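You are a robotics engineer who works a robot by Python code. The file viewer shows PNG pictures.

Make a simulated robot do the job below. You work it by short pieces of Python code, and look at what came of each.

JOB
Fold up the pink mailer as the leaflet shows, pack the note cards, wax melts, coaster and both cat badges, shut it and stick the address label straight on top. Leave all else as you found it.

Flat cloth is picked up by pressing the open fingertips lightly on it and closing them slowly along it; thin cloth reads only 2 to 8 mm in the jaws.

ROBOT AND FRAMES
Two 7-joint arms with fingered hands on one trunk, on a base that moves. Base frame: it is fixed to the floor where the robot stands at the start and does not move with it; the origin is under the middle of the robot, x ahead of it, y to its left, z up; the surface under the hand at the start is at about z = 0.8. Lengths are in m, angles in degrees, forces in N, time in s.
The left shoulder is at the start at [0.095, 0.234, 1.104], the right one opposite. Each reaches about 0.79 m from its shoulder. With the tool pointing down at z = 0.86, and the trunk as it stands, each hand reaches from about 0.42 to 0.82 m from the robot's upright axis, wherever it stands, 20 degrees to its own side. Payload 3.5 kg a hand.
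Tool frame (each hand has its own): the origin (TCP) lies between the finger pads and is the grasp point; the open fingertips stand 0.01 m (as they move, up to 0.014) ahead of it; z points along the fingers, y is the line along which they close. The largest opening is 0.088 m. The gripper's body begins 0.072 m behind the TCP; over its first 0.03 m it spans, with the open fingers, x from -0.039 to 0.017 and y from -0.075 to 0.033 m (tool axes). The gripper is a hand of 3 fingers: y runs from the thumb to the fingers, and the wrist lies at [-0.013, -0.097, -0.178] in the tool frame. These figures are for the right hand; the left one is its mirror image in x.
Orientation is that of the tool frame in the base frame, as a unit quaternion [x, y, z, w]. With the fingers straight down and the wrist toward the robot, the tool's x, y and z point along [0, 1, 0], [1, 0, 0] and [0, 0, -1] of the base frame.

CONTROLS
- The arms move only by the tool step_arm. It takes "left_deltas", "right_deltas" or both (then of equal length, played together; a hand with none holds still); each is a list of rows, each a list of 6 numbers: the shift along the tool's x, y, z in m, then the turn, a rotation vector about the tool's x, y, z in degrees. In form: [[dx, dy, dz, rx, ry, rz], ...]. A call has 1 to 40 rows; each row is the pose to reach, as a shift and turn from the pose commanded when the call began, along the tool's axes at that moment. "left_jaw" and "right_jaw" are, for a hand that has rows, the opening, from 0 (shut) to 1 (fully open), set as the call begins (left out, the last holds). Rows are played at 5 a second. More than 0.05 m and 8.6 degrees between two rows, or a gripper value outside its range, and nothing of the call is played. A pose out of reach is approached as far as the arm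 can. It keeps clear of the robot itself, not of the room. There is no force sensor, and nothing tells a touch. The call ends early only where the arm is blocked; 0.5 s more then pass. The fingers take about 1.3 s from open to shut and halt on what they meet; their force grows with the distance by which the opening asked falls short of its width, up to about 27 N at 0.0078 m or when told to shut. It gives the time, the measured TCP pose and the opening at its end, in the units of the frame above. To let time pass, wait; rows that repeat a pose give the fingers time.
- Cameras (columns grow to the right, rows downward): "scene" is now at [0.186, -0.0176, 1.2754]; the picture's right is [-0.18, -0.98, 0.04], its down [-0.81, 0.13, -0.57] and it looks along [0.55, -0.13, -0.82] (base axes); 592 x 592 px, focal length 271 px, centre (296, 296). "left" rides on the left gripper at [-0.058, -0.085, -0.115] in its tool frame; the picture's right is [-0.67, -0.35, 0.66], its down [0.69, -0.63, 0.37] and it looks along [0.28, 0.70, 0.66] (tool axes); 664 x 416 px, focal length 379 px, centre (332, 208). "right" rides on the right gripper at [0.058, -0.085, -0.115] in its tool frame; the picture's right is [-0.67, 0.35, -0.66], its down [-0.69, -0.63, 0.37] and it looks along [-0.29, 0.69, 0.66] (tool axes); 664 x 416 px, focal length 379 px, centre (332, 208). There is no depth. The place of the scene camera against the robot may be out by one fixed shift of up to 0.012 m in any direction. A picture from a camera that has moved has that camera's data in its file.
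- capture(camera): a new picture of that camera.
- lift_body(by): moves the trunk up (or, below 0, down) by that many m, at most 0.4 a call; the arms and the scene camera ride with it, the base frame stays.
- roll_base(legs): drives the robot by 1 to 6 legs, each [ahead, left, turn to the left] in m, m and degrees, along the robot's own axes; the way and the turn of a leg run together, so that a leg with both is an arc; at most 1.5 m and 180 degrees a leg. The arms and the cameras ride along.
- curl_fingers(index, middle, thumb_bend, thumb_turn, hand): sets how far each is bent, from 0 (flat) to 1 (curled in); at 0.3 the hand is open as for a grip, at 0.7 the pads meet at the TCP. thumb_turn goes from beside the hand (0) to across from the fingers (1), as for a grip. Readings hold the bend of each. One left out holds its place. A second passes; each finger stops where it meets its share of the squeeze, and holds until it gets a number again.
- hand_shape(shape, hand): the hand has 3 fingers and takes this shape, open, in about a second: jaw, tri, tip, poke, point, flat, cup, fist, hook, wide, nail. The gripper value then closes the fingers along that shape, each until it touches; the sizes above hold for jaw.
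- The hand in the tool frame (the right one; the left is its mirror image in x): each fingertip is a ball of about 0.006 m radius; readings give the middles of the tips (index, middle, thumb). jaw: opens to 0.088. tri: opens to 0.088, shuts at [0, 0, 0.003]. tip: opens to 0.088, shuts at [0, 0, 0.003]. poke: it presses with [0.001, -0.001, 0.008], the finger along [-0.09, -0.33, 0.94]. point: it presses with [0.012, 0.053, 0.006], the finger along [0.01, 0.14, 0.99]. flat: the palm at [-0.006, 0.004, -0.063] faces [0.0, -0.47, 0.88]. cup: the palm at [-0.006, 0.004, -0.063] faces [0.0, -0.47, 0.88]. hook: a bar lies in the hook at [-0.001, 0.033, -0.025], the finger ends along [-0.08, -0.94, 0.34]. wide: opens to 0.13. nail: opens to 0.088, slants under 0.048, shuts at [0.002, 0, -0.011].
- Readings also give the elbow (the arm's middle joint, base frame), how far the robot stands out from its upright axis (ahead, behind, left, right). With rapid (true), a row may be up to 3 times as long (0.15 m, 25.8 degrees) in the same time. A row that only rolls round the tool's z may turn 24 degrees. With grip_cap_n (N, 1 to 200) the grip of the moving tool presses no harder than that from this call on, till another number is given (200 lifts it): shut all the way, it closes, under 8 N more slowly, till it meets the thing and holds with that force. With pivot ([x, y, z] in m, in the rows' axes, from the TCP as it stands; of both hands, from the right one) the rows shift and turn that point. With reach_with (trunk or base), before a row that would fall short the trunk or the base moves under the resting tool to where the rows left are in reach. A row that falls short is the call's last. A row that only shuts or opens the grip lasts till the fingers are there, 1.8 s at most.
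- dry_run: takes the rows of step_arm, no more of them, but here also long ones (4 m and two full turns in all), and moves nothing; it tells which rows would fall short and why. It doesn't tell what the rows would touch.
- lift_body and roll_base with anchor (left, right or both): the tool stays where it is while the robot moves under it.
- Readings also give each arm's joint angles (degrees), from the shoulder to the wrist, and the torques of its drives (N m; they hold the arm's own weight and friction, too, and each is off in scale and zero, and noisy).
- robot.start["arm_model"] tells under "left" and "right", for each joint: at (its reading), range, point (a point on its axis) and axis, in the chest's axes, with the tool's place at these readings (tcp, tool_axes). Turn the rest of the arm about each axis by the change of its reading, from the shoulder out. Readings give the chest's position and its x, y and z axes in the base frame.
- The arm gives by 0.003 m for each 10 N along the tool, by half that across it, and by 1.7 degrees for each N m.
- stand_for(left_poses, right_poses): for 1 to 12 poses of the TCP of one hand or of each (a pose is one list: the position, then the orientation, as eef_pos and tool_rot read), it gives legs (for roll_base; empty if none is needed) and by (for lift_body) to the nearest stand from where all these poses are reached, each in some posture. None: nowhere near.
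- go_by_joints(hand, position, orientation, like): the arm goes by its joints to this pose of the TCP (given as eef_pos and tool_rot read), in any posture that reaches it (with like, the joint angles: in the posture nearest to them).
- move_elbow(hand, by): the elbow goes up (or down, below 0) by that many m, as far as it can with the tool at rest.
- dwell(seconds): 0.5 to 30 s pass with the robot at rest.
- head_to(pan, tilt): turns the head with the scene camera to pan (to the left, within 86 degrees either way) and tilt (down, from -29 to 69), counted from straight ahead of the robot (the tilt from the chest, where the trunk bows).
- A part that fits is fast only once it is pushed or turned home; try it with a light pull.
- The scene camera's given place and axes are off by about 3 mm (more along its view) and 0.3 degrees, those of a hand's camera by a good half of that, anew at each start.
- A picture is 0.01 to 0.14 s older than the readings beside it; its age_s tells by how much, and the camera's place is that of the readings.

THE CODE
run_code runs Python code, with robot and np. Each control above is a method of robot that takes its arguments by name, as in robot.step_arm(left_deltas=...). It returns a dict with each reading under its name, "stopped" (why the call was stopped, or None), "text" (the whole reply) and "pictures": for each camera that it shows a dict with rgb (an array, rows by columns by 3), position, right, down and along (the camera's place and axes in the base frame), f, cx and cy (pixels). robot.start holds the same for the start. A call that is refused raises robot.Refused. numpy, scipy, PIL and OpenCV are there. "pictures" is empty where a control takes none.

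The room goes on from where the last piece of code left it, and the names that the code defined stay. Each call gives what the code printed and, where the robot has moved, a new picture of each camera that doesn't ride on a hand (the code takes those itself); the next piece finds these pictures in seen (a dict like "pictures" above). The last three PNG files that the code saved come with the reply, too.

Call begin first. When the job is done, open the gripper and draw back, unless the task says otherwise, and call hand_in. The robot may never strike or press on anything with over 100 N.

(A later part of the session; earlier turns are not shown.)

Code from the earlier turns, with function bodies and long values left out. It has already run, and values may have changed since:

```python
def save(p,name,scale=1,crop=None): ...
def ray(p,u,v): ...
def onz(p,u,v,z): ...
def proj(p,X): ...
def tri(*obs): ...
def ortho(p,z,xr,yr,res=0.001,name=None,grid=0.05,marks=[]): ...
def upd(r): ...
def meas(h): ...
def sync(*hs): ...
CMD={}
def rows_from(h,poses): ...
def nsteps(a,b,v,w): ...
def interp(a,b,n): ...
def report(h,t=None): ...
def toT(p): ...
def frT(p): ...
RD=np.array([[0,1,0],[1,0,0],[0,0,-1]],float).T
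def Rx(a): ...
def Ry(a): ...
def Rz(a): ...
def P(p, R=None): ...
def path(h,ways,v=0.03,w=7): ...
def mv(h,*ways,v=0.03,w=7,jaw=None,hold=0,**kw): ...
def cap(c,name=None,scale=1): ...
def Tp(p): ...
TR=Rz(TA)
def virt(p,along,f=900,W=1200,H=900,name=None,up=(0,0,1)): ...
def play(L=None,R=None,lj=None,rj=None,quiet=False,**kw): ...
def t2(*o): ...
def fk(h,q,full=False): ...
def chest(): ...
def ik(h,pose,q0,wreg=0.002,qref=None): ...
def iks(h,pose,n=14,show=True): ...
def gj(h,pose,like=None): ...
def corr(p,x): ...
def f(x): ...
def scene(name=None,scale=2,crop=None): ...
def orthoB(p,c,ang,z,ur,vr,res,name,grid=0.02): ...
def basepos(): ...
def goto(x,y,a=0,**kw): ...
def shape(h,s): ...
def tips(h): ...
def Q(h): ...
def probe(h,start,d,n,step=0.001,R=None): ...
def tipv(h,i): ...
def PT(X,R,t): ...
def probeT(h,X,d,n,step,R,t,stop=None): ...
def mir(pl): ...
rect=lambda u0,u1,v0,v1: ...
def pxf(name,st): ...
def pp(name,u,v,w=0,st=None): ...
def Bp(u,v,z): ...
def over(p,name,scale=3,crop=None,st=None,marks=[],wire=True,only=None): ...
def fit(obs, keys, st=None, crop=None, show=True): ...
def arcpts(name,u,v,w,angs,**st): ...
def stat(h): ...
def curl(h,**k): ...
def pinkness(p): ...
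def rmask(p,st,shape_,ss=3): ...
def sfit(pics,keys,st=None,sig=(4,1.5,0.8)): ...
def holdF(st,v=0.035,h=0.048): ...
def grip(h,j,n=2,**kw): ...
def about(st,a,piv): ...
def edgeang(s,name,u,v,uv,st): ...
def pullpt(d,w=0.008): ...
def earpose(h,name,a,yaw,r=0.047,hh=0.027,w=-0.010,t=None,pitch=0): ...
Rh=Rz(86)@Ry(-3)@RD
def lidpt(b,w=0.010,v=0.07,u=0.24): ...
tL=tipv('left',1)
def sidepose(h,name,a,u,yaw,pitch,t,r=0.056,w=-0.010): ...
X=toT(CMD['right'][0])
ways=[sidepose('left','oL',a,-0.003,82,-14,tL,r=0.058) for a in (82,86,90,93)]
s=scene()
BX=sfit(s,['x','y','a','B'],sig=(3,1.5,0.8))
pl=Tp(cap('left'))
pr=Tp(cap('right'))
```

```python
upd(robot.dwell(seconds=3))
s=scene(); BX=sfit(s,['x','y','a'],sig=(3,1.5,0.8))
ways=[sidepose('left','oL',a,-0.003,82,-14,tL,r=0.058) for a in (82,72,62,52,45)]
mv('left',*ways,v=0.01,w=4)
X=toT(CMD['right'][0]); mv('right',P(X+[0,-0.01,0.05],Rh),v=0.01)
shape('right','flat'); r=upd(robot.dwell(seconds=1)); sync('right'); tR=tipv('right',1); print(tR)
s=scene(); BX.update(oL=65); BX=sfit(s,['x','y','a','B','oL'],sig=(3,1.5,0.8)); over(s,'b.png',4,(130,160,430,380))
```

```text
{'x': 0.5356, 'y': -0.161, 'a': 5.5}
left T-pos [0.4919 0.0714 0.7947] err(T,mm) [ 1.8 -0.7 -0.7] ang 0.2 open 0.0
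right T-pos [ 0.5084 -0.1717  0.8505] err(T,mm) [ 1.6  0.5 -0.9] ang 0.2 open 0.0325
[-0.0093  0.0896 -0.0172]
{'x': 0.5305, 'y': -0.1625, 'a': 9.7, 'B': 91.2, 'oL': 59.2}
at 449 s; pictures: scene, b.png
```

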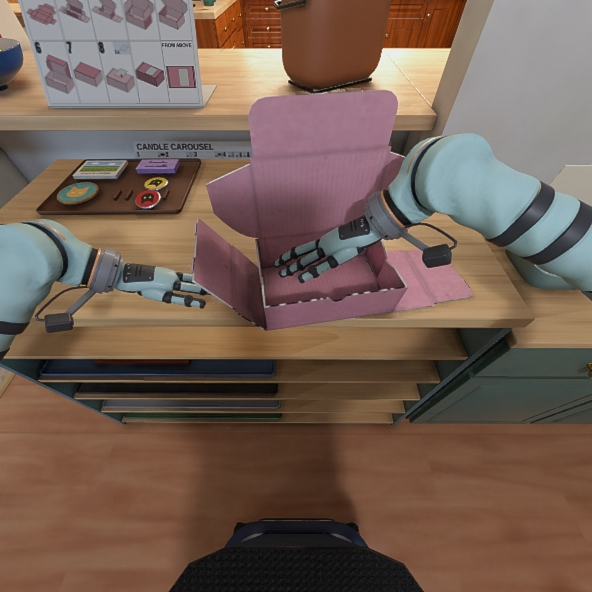

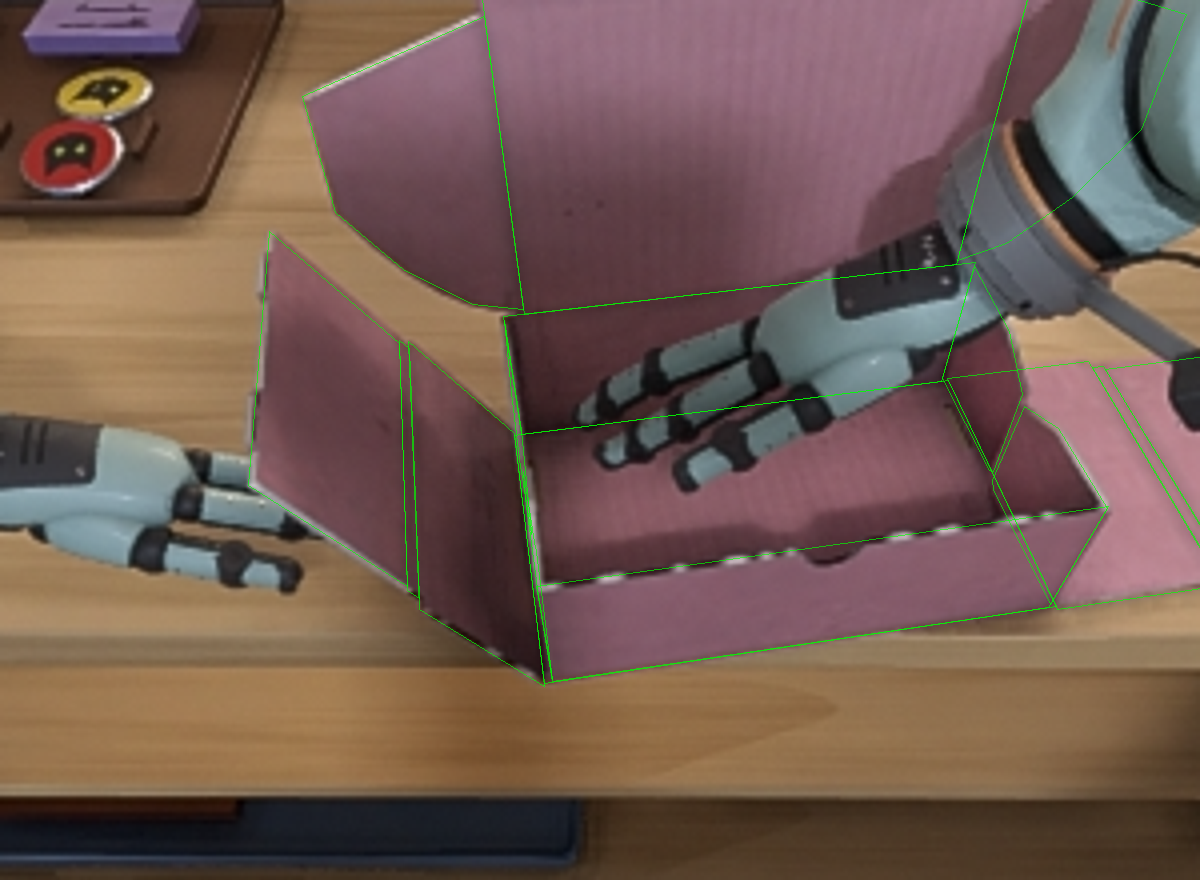

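```python
Rh=Rz(82+BX['a'])@Ry(18)@RD; H1=Bp(0.008,-0.015,0)
mv('right',PT(H1+[0,0,0.06],Rh,tR),PT(H1+[0,0,0.02],Rh,tR),v=0.015,w=5)
mv('right',PT(H1+[0,0,0.003],Rh,tR),v=0.005); stat('right')
mv('left',PT(Bp(-0.005,0.21,0.04),Rz(-82+BX['a'])@Ry(-14)@RD,tL),PT(Bp(-0.005,0.26,0.12),Rz(-85+BX['a'])@Ry(-20)@RD,tL),v=0.02)
shape('left','jaw'); r=grip('left',0.74,4); tJ=(tipv('left',0)+tipv('left',1))/2; print(tJ)
s=scene(); BX=sfit(s,['x','y','a','B','oL'],sig=(1.5,0.8))
stat('right')
```

```text
right T-pos [ 0.5336 -0.2666  0.8303] err(T,mm) [-0.7  0.1  0.3] ang 0.2 open 0.0
right T-pos [ 0.5343 -0.2678  0.8164] err(T,mm) [-0.  -1.1  3.4] ang 0.7 open 0.0
right T-pos [ 0.5343 -0.2678  0.8164] err(T,mm) [-0.  -1.1  3.4] ang 0.7 open 0.0
   tips  [[0.5226, -0.1888, 0.809], [0.541, -0.1745, 0.8078], [0.4987, -0.2113, 0.8388]] [0.02, 0.0, 0.32, 0.0] [10.3, 4.68, 3.78, 0.63, -0.06, 0.14, -0.04]
left T-pos [0.4523 0.1662 0.8736] err(T,mm) [-1.5  0.4  0.5] ang 0.4 open 0.0
left opening 0.0637 [[-0.0051, 0.0395, 0.0036], [0.0082, 0.0385, 0.0029], [-0.0004, -0.0394, 0.0024]]
[0.0016 0.039  0.0032]
{'x': 0.5301, 'y': -0.1615, 'a': 9.9, 'B': 91.2, 'oL': 58.9}
right T-pos [ 0.5328 -0.2658  0.8169] err(T,mm) [-1.5  0.9  3.9] ang 1.0 open 0.0
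   tips  [[0.5206, -0.1814, 0.8134], [0.5392, -0.1765, 0.8067], [0.4972, -0.2095, 0.8395]] [0.0, 0.0, 0.32, 0.0] [9.67, 6.04, 2.71, -0.2, -0.54, -0.7, -0.03]
at 458 s; pictures: scene
```

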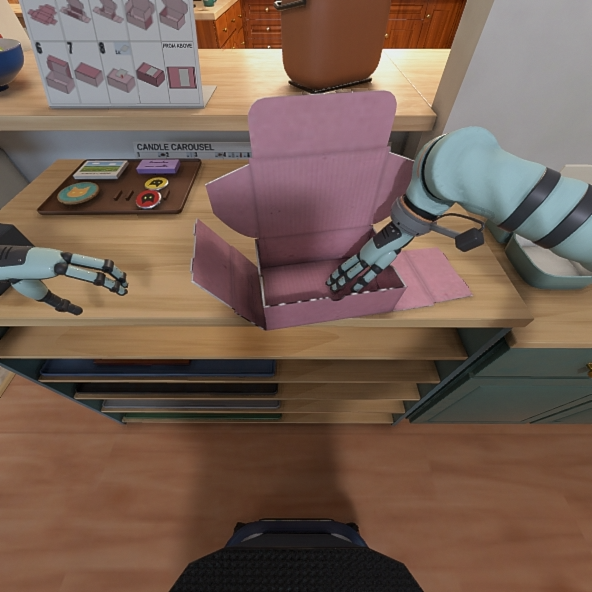

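```python
def rollpt(sd,o,phi,r=0.057,w=-0.0095,u=0.0):
    sg=1 if sd=='L' else -1
    return pp('i'+sd,u,sg*(0.189+r),w,{**BX,'o'+sd:o,'s'+sd:phi/2,'i'+sd:phi/2})
def rollR(sd,pitch): return Rz((-90 if sd=='L' else 90)+BX['a'])@Ry(pitch)@RD
Rj=rollR('L',-25)
mv('left',PT(rollpt('L',50,0),Rj,tJ),v=0.015)
ways=[PT(rollpt('L',o,f),Rj,tJ) for o,f in [(58,0),(66,6),(74,12),(82,18),(90,24),(90,36),(90,48),(90,60)]]
mv('left',*ways,v=0.008)
stat('right')
s=scene(); st={**BX,'oL':90,'sL':30,'iL':30}; over(s,'b.png',4,(130,160,430,380),st=st)
pl=Tp(cap('left')); over(pl,'l.png',1.5,st=st,only=['oL','sL','iL'])
```

```text
left T-pos [0.4869 0.0748 0.8846] err(T,mm) [-0.2 -0.7  0.2] ang 0.3 open 0.0637
left T-pos [ 0.5115 -0.0668  0.9019] err(T,mm) [-0.2 -1.2  0.3] ang 0.2 open 0.0624
right T-pos [ 0.5351 -0.2652  0.8167] err(T,mm) [0.8 1.4 3.7] ang 1.2 open 0.0
   tips  [[0.523, -0.1808, 0.8135], [0.5416, -0.1759, 0.8069], [0.4994, -0.2089, 0.8395]] [0.0, 0.0, 0.32, 0.0] [9.78, 5.49, 2.51, 0.13, -0.44, -0.53, 0.01]
at 465 s; pictures: scene, b.png, l.png
```

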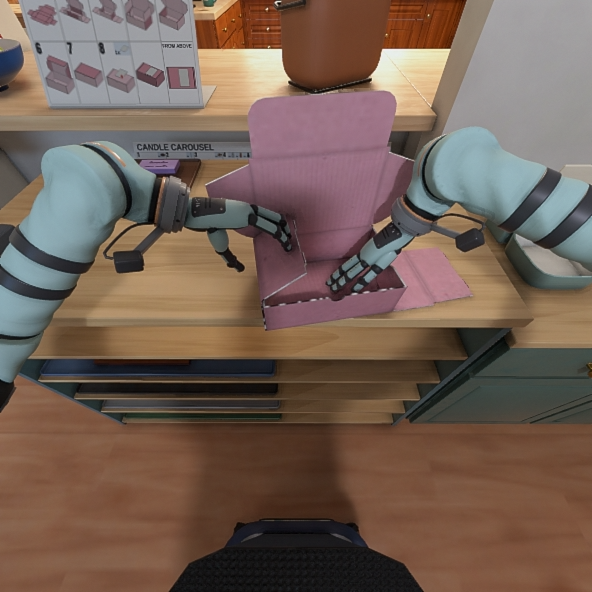

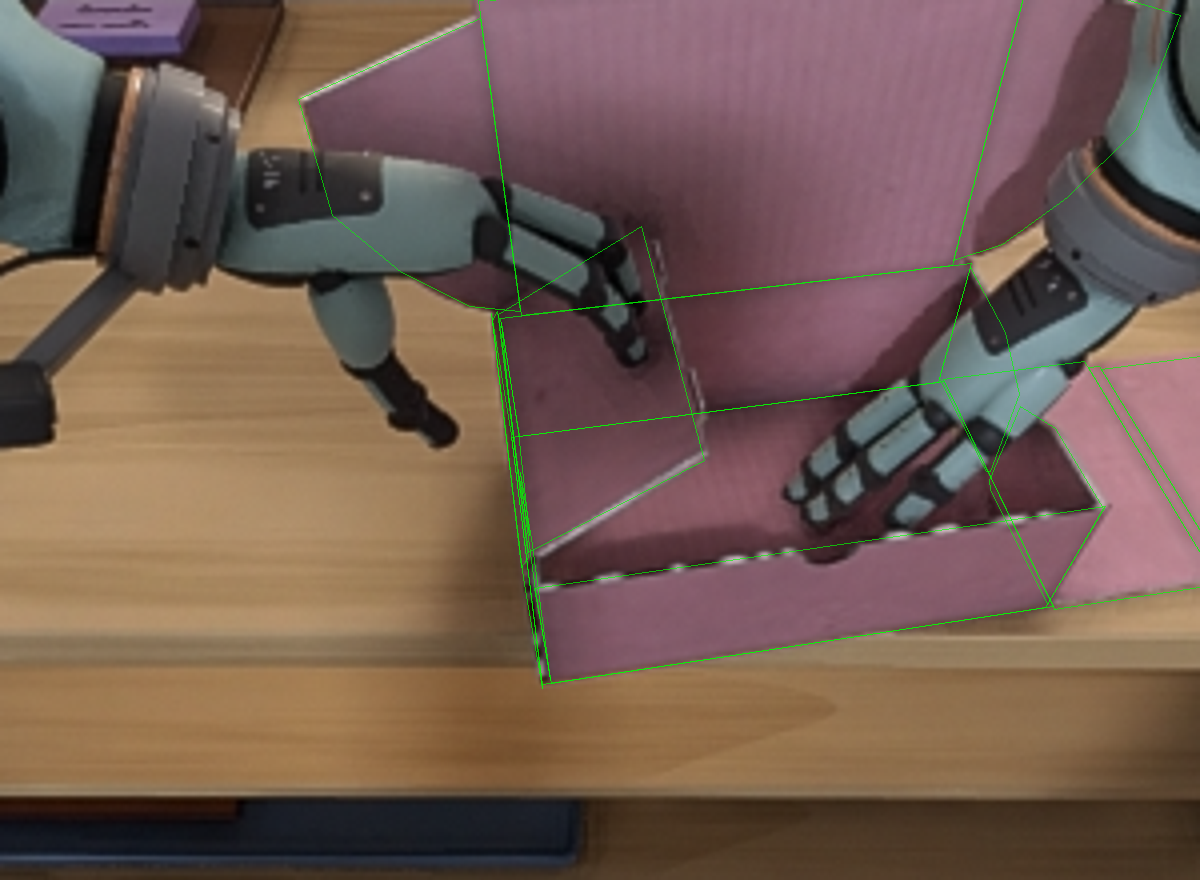

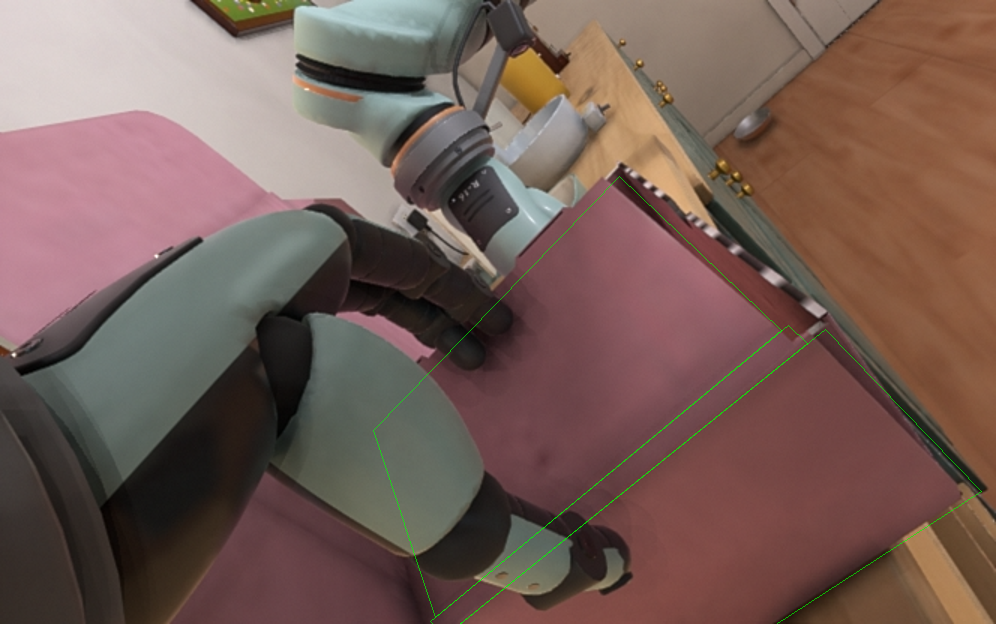

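```python
def pinchpose(sd,phi,r,ht,vt=0.1175,w=-0.0085):
    sg=1 if sd=='L' else -1
    F=Rz(BX['a']).T@(rollpt(sd,90,phi,r,w)-Bp(0,0,0)); f=np.array([sg*F[1],F[2]]); th=np.array([vt,ht])
    d=np.linalg.norm(f-th); tilt=np.degrees(np.arctan2(f[1]-th[1],th[0]-f[0])); m=(f+th)/2
    R=rollR(sd,-tilt)
    return PT(Bp(0,sg*m[0],m[1]),R,np.array([0,0,0.003])),(d-0.0125)/0.088,tilt
ways=[PT(rollpt('L',90,f),Rj,tJ) for f in (70,80,90)]
mv('left',*ways,v=0.006)
for phi,r_,ht in [(105,0.057,0.05),(120,0.056,0.043),(128,0.0545,0.04),(135,0.053,0.038)]:
    ps,j,tl=pinchpose('L',phi,r_,ht); print(phi,round(j,2),round(tl))
    mv('left',ps,v=0.006,w=4,jaw=float(j))
stat('right')
s=scene(); st={**BX,'oL':90,'sL':67,'iL':67}; over(s,'b.png',4,(130,160,430,380),st=st)
pl=Tp(cap('left')); over(pl,'l.png',1.5,st=st,only=['oL','sL','iL'])
pr=Tp(cap('right')); over(pr,'r.png',1.5,st=st,only=['oL','sL','iL'])
```

```text
left T-pos [ 0.5154 -0.0802  0.8744] err(T,mm) [ 1.3 -1.2  1. ] ang 0.1 open 0.0636
105 0.7 17
left T-pos [ 0.5163 -0.0807  0.8626] err(T,mm) [ 0.5 -0.9  0.2] ang 0.3 open 0.0591
120 0.63 12
left T-pos [ 0.5142 -0.0782  0.8526] err(T,mm) [-1.3 -0.1  1. ] ang 0.2 open 0.054
128 0.58 9
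left T-pos [ 0.5137 -0.0754  0.8476] err(T,mm) [-1.5  0.7  0.8] ang 0.2 open 0.0477
135 0.52 7
left T-pos [ 0.5138 -0.0744  0.8444] err(T,mm) [-1.  -0.4  1.1] ang 0.3 open 0.0465
right T-pos [ 0.5341 -0.265   0.8179] err(T,mm) [-0.2  1.7  4.9] ang 1.4 open 0.0
   tips  [[0.522, -0.1806, 0.8149], [0.5411, -0.176, 0.8073], [0.4984, -0.2088, 0.8408]] [0.0, 0.0, 0.32, 0.0] [8.59, 5.29, 2.07, -0.24, -0.66, -0.82, -0.06]
at 470 s; pictures: scene, b.png, l.png, r.png
```

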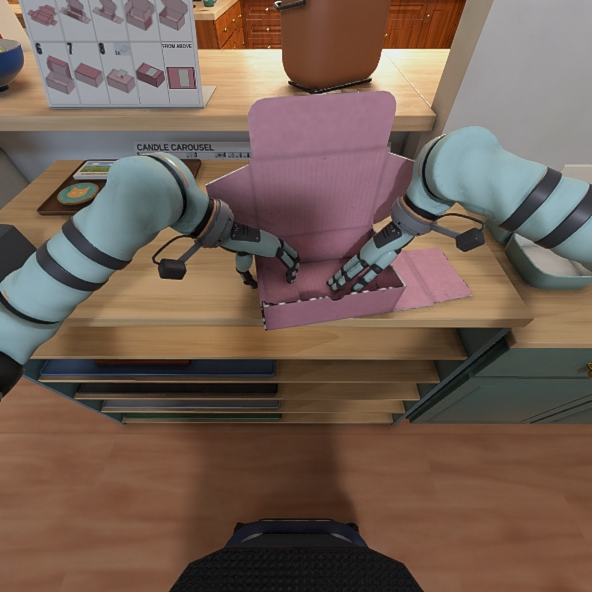

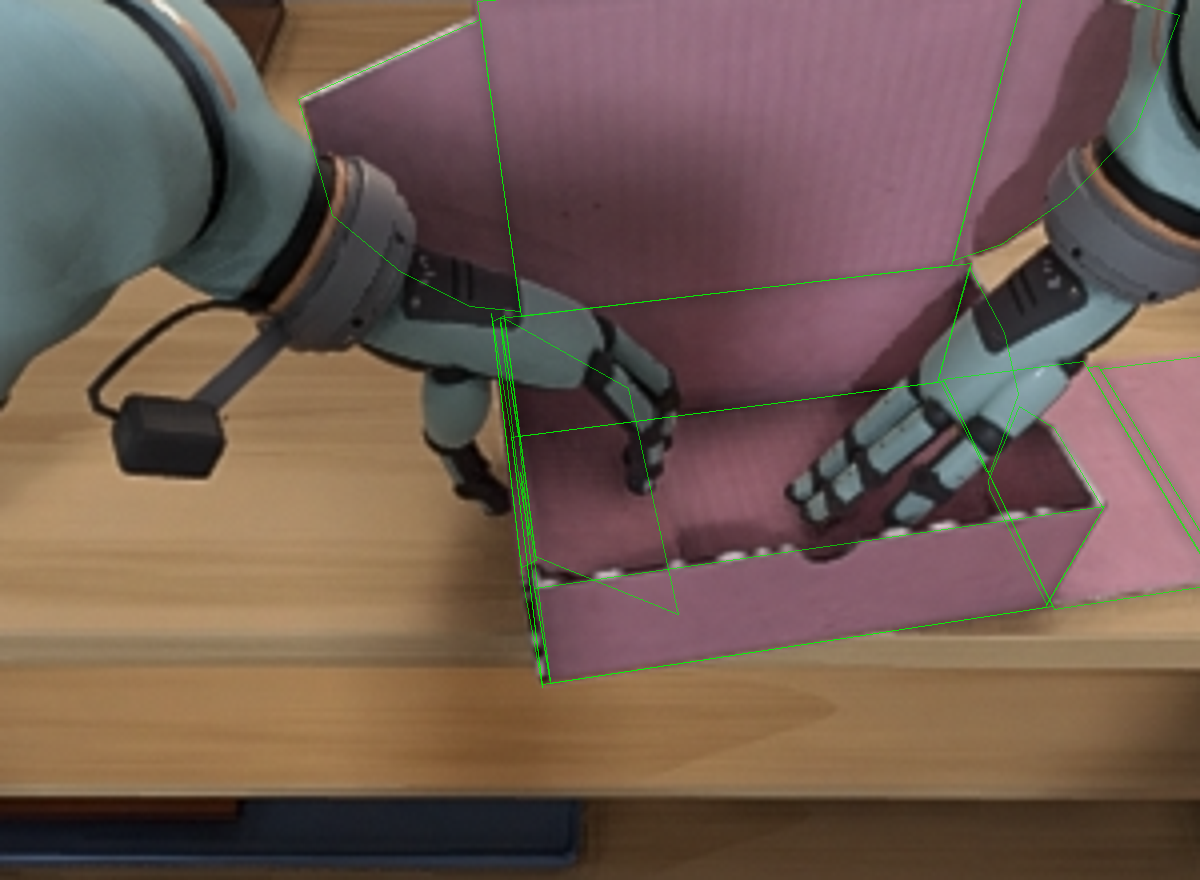

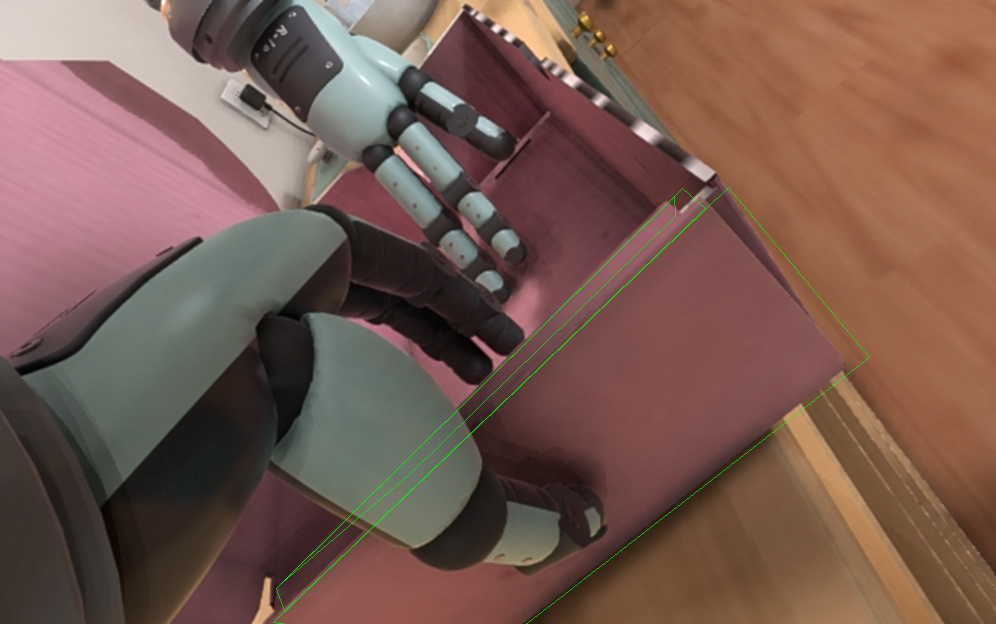

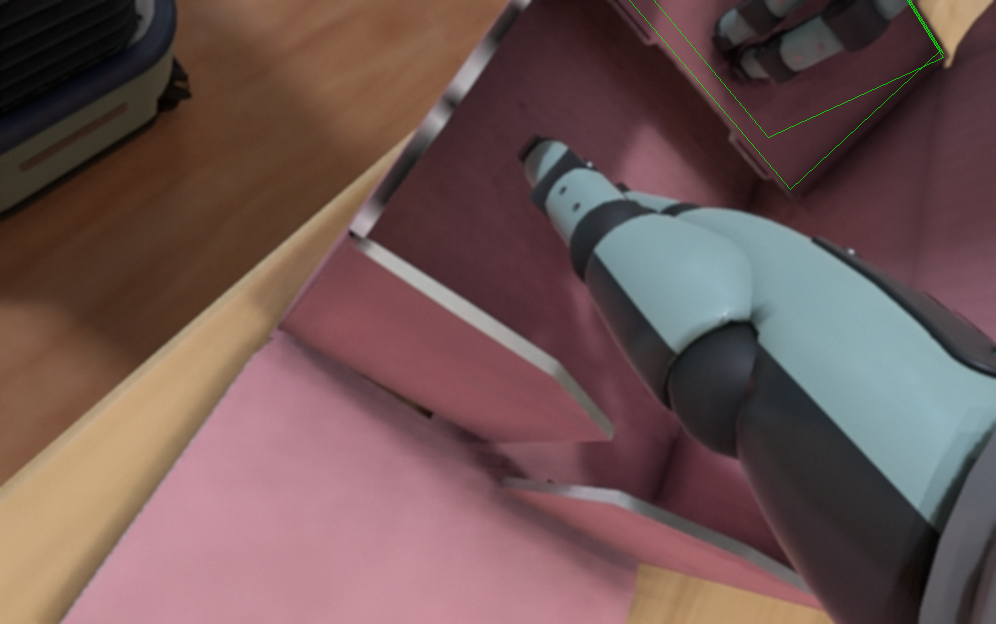

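```python
for phi,r_,ht in [(143,0.052,0.036),(151,0.050,0.034),(159,0.049,0.032),(167,0.048,0.030),(175,0.047,0.029)]:
    ps,j,tl=pinchpose('L',phi,r_,ht); print(phi,round(j,2),round(tl))
    mv('left',ps,v=0.006,w=4,jaw=float(j))
pr=Tp(cap('right')); st={**BX,'oL':90,'sL':87,'iL':87}; over(pr,'a.png',3,(300,0,664,208),st=st,wire=False)
ps,j,tl=pinchpose('L',180,0.047,0.028)
mv('left',ps,v=0.006,w=4,jaw=0.03,hold=4)
stat('right');stat('left')
s=scene(); st={**BX,'oL':90,'sL':90,'iL':90}; over(s,'b.png',4,(130,160,430,380),st=st)
pr=Tp(cap('right')); over(pr,'r.png',3,(300,0,664,208),st=st,wire=False)
```

```text
143 0.46 4
left T-pos [ 0.5145 -0.0727  0.8396] err(T,mm) [ 0.2 -1.2 -0.1] ang 0.3 open 0.0409
151 0.39 3
left T-pos [ 0.5135 -0.0694  0.8385] err(T,mm) [-0.3 -0.9  1.6] ang 0.1 open 0.0308
159 0.32 1
left T-pos [ 0.5132 -0.065   0.836 ] err(T,mm) [-0.1  0.6  1.9] ang 0.4 open 0.0265
167 0.24 1
left T-pos [ 0.5122 -0.0638  0.8339] err(T,mm) [-0.6 -1.3  2. ] ang 0.2 open 0.0239
175 0.17 -1
left T-pos [ 0.5117 -0.0628  0.8351] err(T,mm) [-0.6 -3.5  4.6] ang 0.4 open 0.0207
left T-pos [ 0.5128 -0.0616  0.8344] err(T,mm) [ 0.9 -4.3  5. ] ang 0.6 open 0.0198
right T-pos [ 0.5344 -0.2673  0.8162] err(T,mm) [ 0.1 -0.7  3.2] ang 1.1 open 0.0
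   tips  [[0.5221, -0.183, 0.8129], [0.5407, -0.1761, 0.8058], [0.4986, -0.211, 0.8389]] [0.0, 0.0, 0.32, 0.0] [10.41, 5.8, 3.09, -0.14, -0.46, -0.52, -0.02]
left T-pos [ 0.5128 -0.0616  0.8344] err(T,mm) [ 0.9 -4.3  5. ] ang 0.6 open 0.0198
   tips  [[0.5079, -0.079, 0.8312], [0.5249, -0.0781, 0.8327], [0.51, -0.0498, 0.8338]] [0.6, 0.6, 0.63, 1.0] [6.25, 8.16, 0.84, -0.29, 0.0, -2.03, -0.18]
at 475 s; pictures: scene, a.png, b.png, r.png
```

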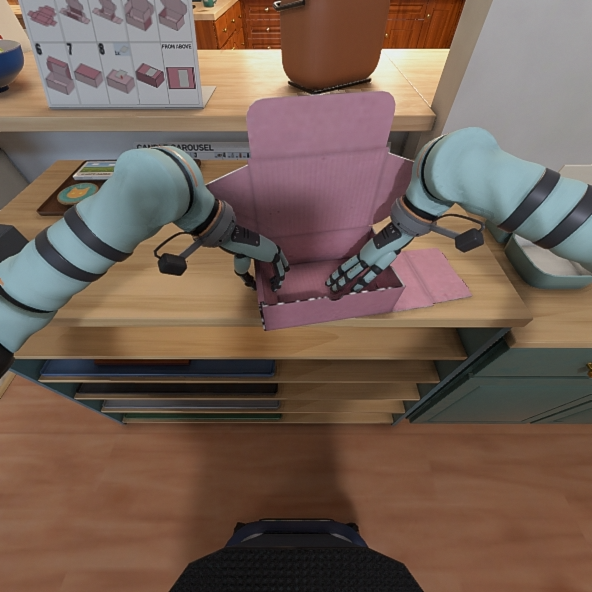

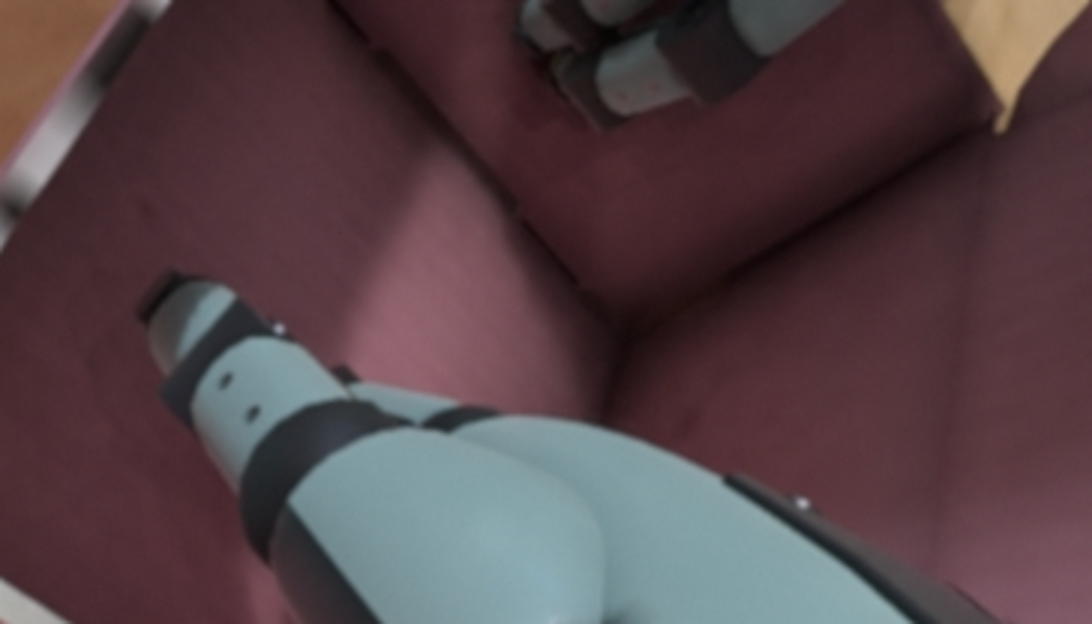

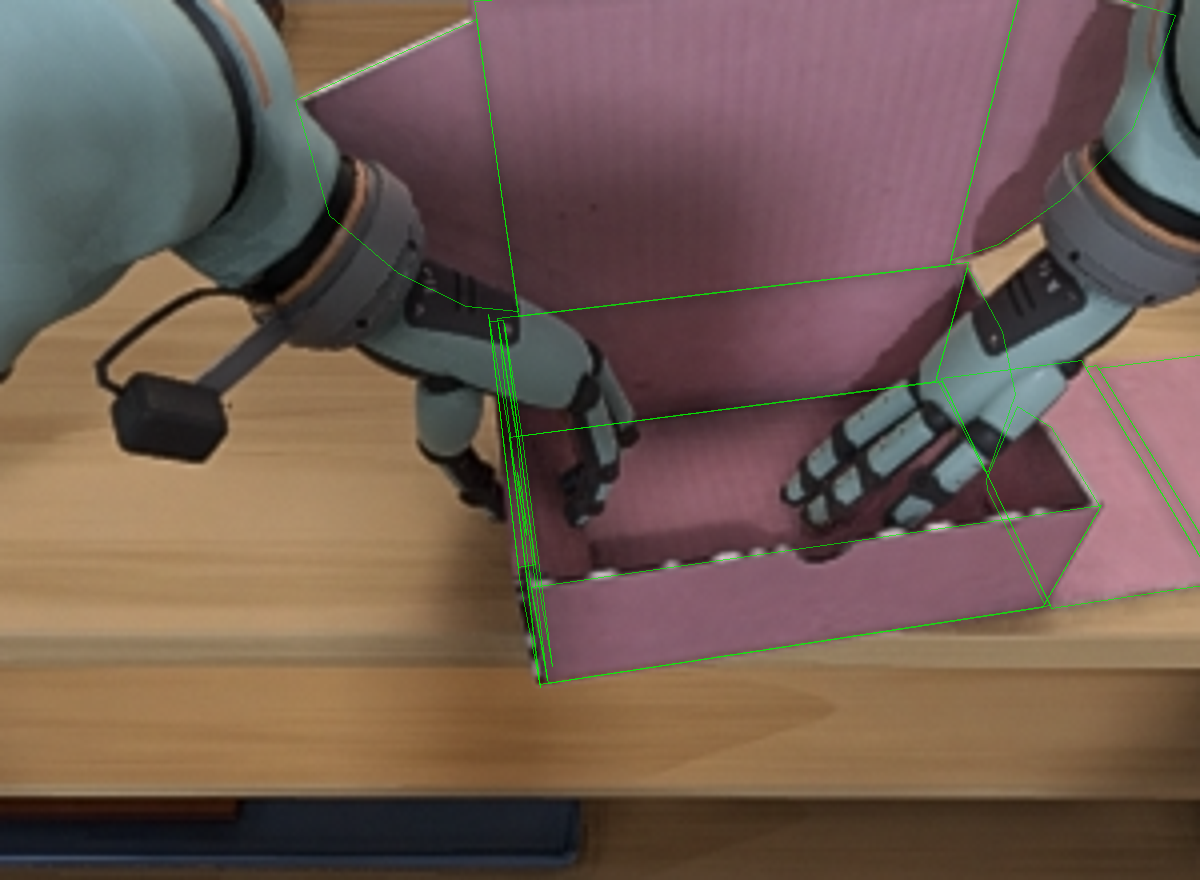

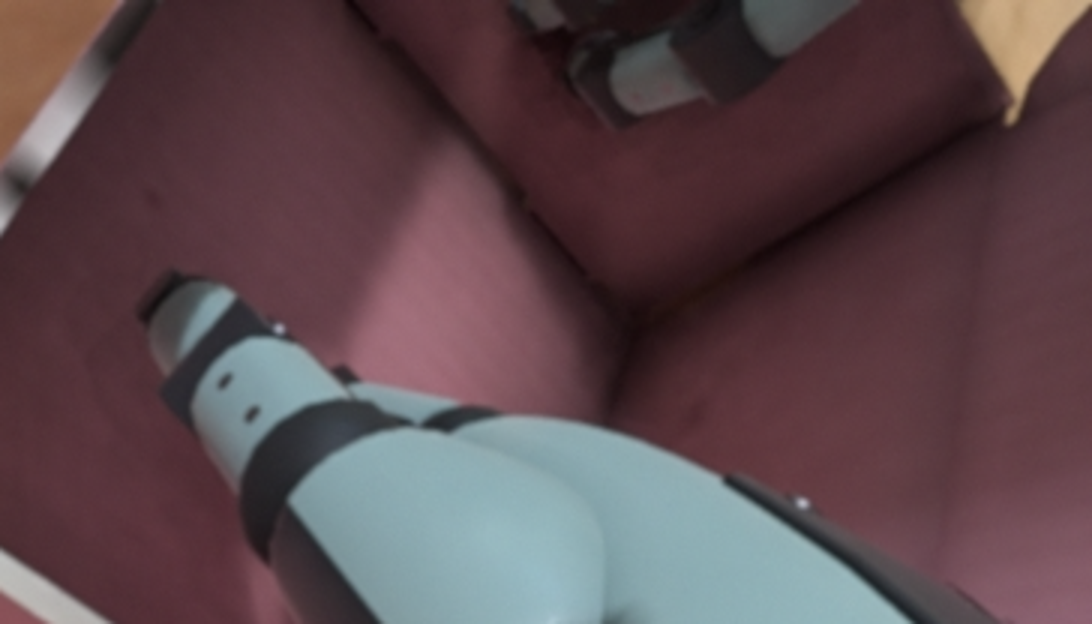

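```python
X=toT(CMD['left'][0]); Rc=TR.T@CMD['left'][1]
for d in ([0,-0.002,0.004],[0,-0.003,0.007]):
    mv('left',P(X+d,Rc),v=0.003,hold=2); stat('left')
pr=Tp(cap('right')); over(pr,'r.png',3,(300,0,664,208),st=st,wire=False)
pl=Tp(cap('left')); over(pl,'l.png',2,st=st,only=['oL','sL','iL'])
```

```text
left T-pos [ 0.5111 -0.0581  0.8332] err(T,mm) [-0.7  1.3 -0.2] ang 0.2 open 0.0138
left T-pos [ 0.5111 -0.0581  0.8332] err(T,mm) [-0.7  1.3 -0.2] ang 0.2 open 0.0138
   tips  [[0.5118, -0.0672, 0.8314], [0.5214, -0.0674, 0.8319], [0.5107, -0.0526, 0.8335]] [0.69, 0.68, 0.66, 1.0] [13.83, 4.64, 5.77, 0.93, 0.26, 0.68, -0.05]
left T-pos [ 0.5114 -0.06    0.8347] err(T,mm) [-0.5  0.4 -1.7] ang 0.5 open 0.0127
left T-pos [ 0.5114 -0.06    0.8347] err(T,mm) [-0.5  0.4 -1.7] ang 0.5 open 0.0127
   tips  [[0.5119, -0.0692, 0.8343], [0.5222, -0.0687, 0.8329], [0.5119, -0.053, 0.834]] [0.7, 0.68, 0.66, 1.0] [14.66, 4.76, 7.23, 2.27, 0.68, 1.41, 0.05]
at 478 s; pictures: scene, r.png, l.png
```

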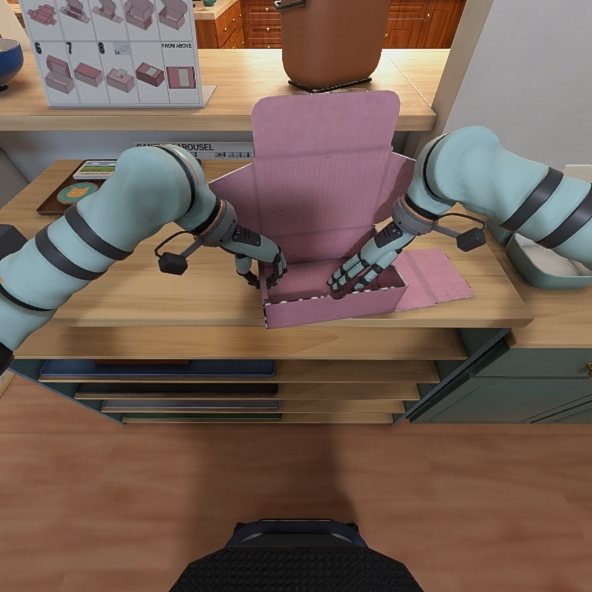

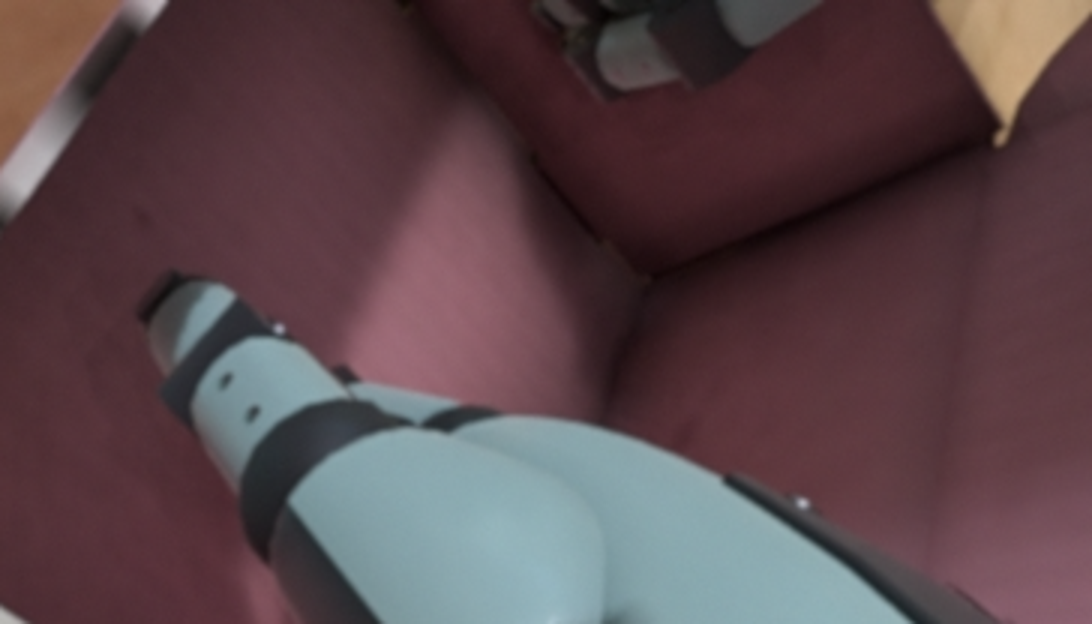

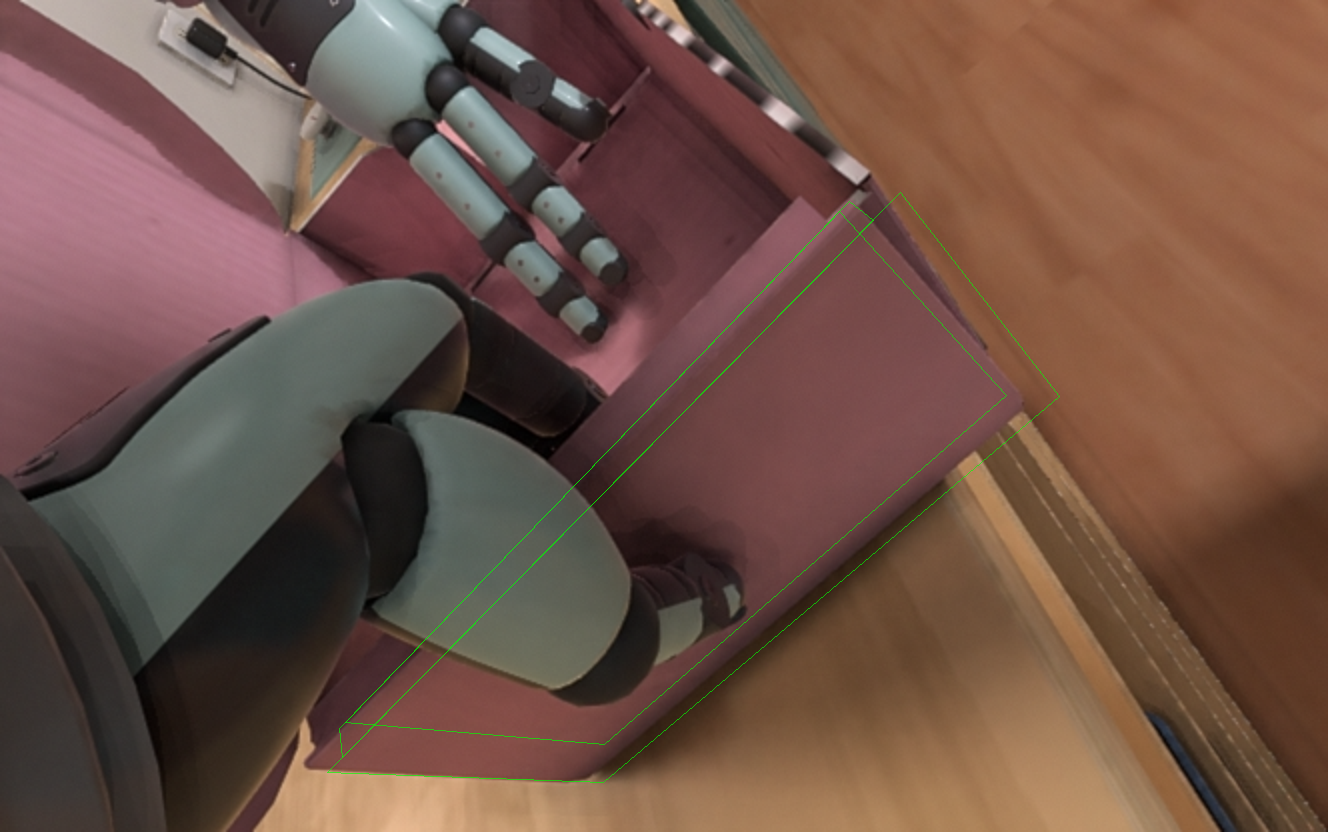

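```python
mv('left',P(X+[0,-0.002,0.003],Rc),v=0.003,hold=8); stat('left')
grip('left',0.3,3); grip('left',0.55,3)
X=toT(CMD['left'][0]); mv('left',P(X+[0,-0.004,0.075],Rc),v=0.015)
pr=Tp(cap('right')); over(pr,'r.png',3,(300,0,664,208),st=st,wire=False)
mv('left',P(X+[-0.03,0.10,0.10],Rc),v=0.02)
BX.update(oL=90,sL=90,iL=90)
s=scene(); BX=sfit(s,['x','y','a','B'],sig=(1.5,0.8)); over(s,'b.png',4,(180,180,480,380),wire=False)
pl=Tp(cap('left')); over(pl,'l.png',2,only=['oL','sL','iL'])
```

```text
left T-pos [ 0.5129 -0.0582  0.8328] err(T,mm) [1.  1.1 0.4] ang 0.4 open 0.0132
left T-pos [ 0.5129 -0.0582  0.8328] err(T,mm) [1.  1.1 0.4] ang 0.4 open 0.0132
   tips  [[0.5133, -0.0675, 0.8324], [0.5243, -0.0664, 0.8331], [0.5139, -0.0517, 0.8323]] [0.7, 0.69, 0.66, 1.0] [11.46, 5.42, 5.19, 1.4, 0.25, 0.54, -0.01]
left opening 0.0266 [[-0.0048, 0.0187, 0.0027], [0.0088, 0.0192, 0.0031], [-0.0004, -0.0197, 0.0022]]
left opening 0.047 [[-0.0051, 0.0288, 0.0027], [0.0097, 0.03, 0.0035], [0.0004, -0.0307, 0.0015]]
left T-pos [ 0.5126 -0.0628  0.9077] err(T,mm) [0.7 0.5 0.3] ang 0.3 open 0.047
left T-pos [0.4821 0.04   0.9325] err(T,mm) [ 0.3 -0.7  0.1] ang 0.2 open 0.047
{'x': 0.5317, 'y': -0.1646, 'a': 9.4, 'B': 91.4}
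at 487 s; pictures: scene, r.png, b.png, l.png
```

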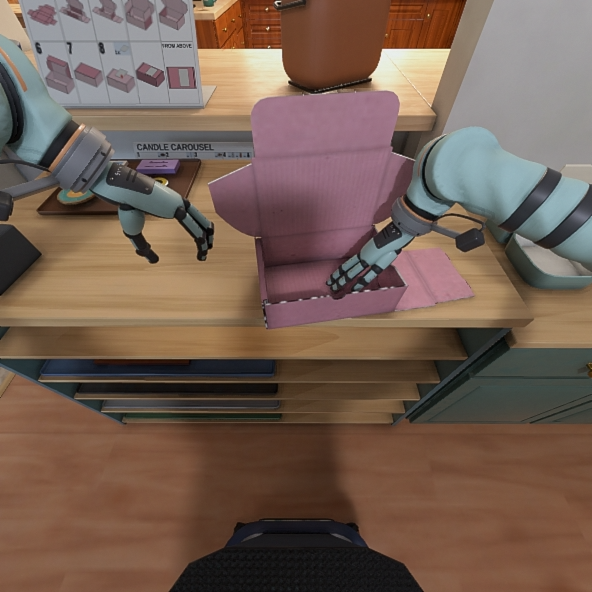

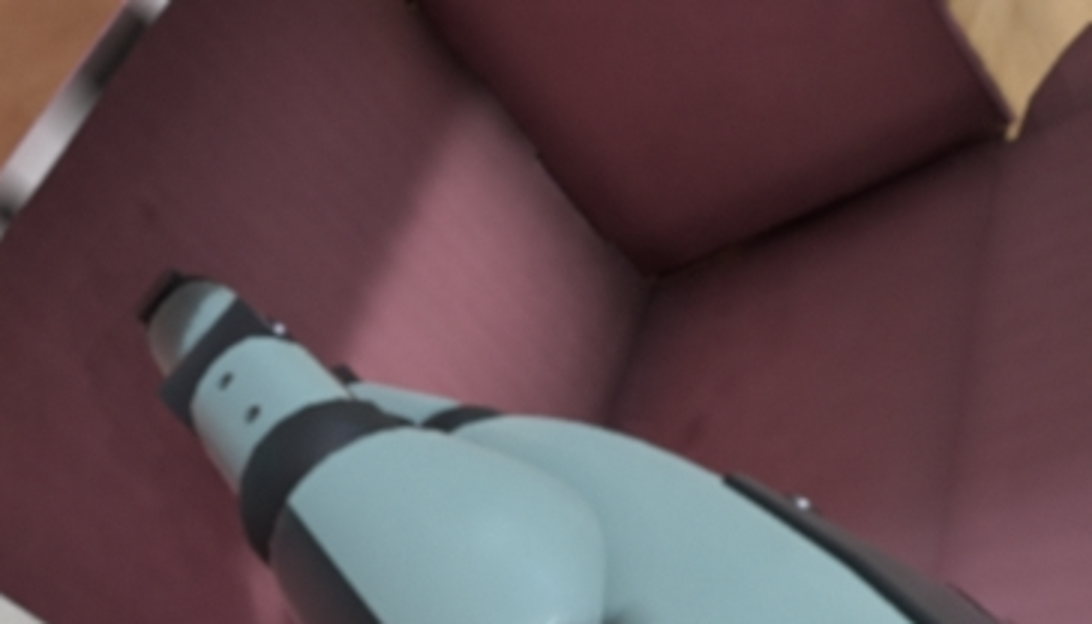

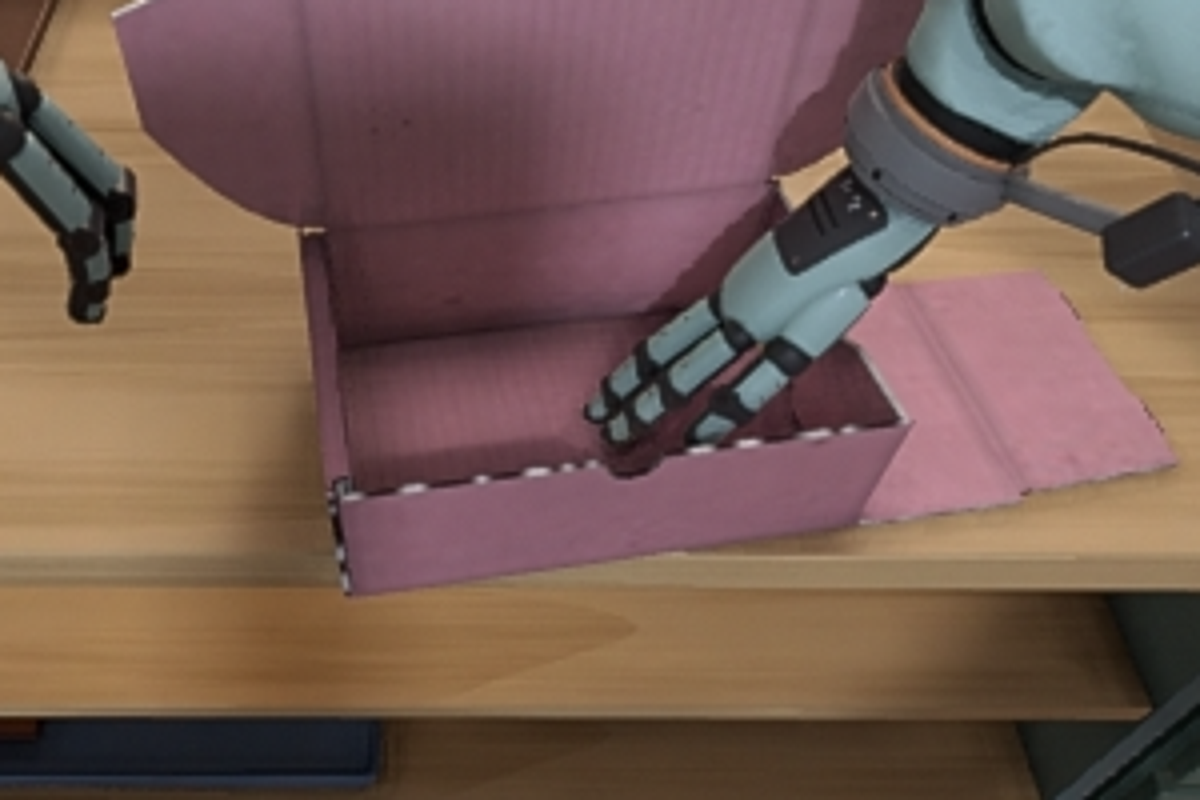

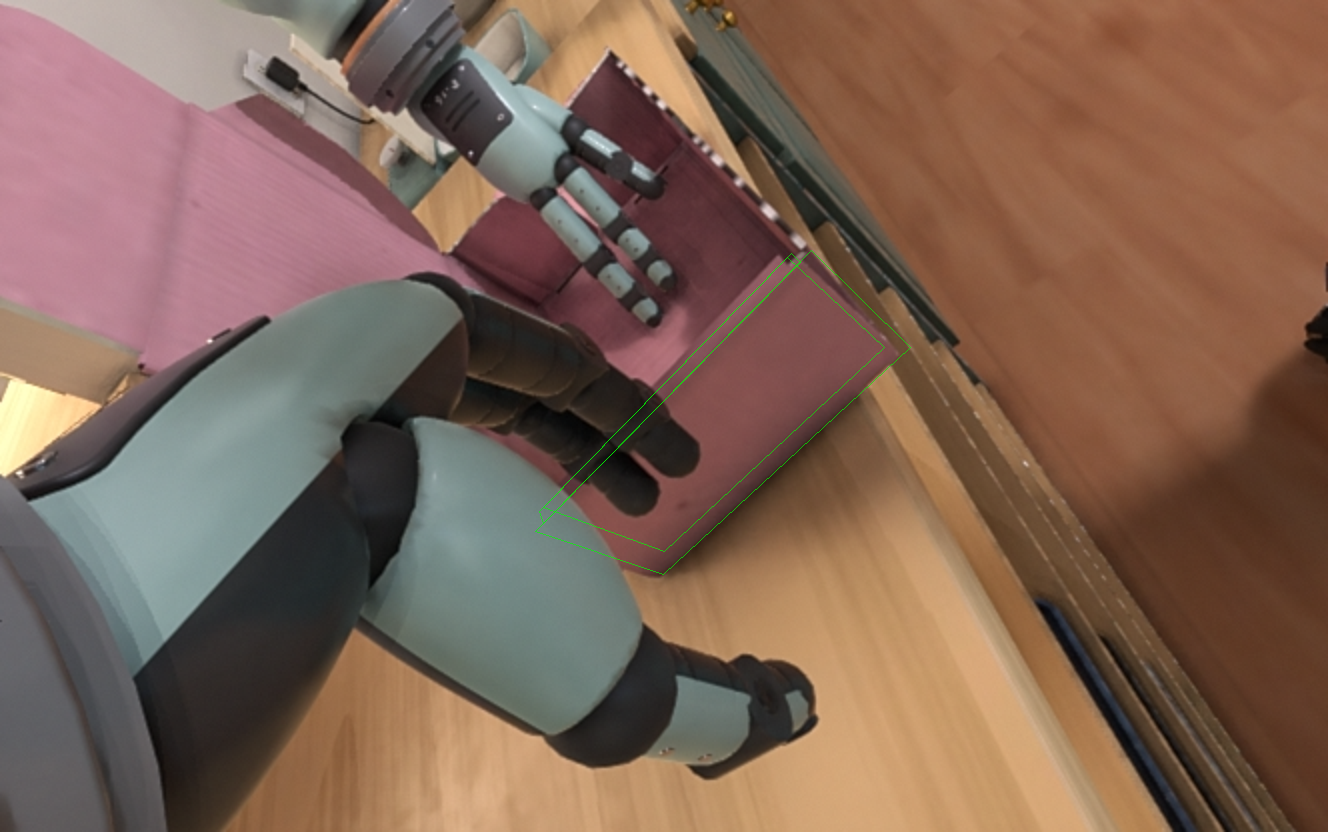

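```python
mv('right',PT(H1+[0,0,0.05],Rh,tR),PT(H1+[-0.01,-0.04,0.11],Rh,tR),PT(H1+[-0.08,-0.2,0.12],Rz(70)@Ry(0)@RD,tR),v=0.02)
def holdL(st,h=0.045): return P(pp('base',0.0,0.1055,h,st),Rz(st['a']-90)@RD)
mv('left',holdL(BX,0.11),jaw=0.45); mv('left',holdL(BX),v=0.015); grip('left',0.0)
st0=dict(BX); tg=dict(x=0.522,y=-0.13,a=-6)
ways=[holdL({k:st0[k]+(tg[k]-st0[k])*i/4 for k in tg}) for i in range(1,5)]
mv('left',*ways,v=0.006,w=2)
grip('left',0.45)
s=scene(); BX.update(tg); BX=sfit(s,['x','y','a','B'],sig=(6,3,1.5,0.8)); over(s,'b.png',4,(180,180,480,380))
print(pp('oR',-0.071,-0.165))
```

```text
right T-pos [ 0.4182 -0.4556  0.9002] err(T,mm) [-3.3  1.3 -1.3] ang 0.0 open 0.0
left T-pos [ 0.5141 -0.0598  0.9085] err(T,mm) [-0.5  0.7 -0.2] ang 0.3 open 0.0393
left T-pos [ 0.5146 -0.0599  0.8438] err(T,mm) [0.  0.6 0.1] ang 0.4 open 0.0393
left opening 0.0024 [[-0.0049, 0.0053, 0.0049], [0.0082, 0.0058, 0.0032], [-0.0008, -0.0098, 0.0022]]
left T-pos [ 0.5345 -0.0241  0.8425] err(T,mm) [ 1.5  1.  -1.2] ang 0.3 open 0.002
left opening 0.0392 [[-0.0046, 0.0251, 0.0035], [0.0101, 0.0254, 0.0031], [0.0004, -0.0266, 0.002]]
{'x': 0.5241, 'y': -0.128, 'a': -4.7, 'B': 91.6}
[ 0.4399 -0.2867  0.7987]
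at 502 s; pictures: scene, b.png
```

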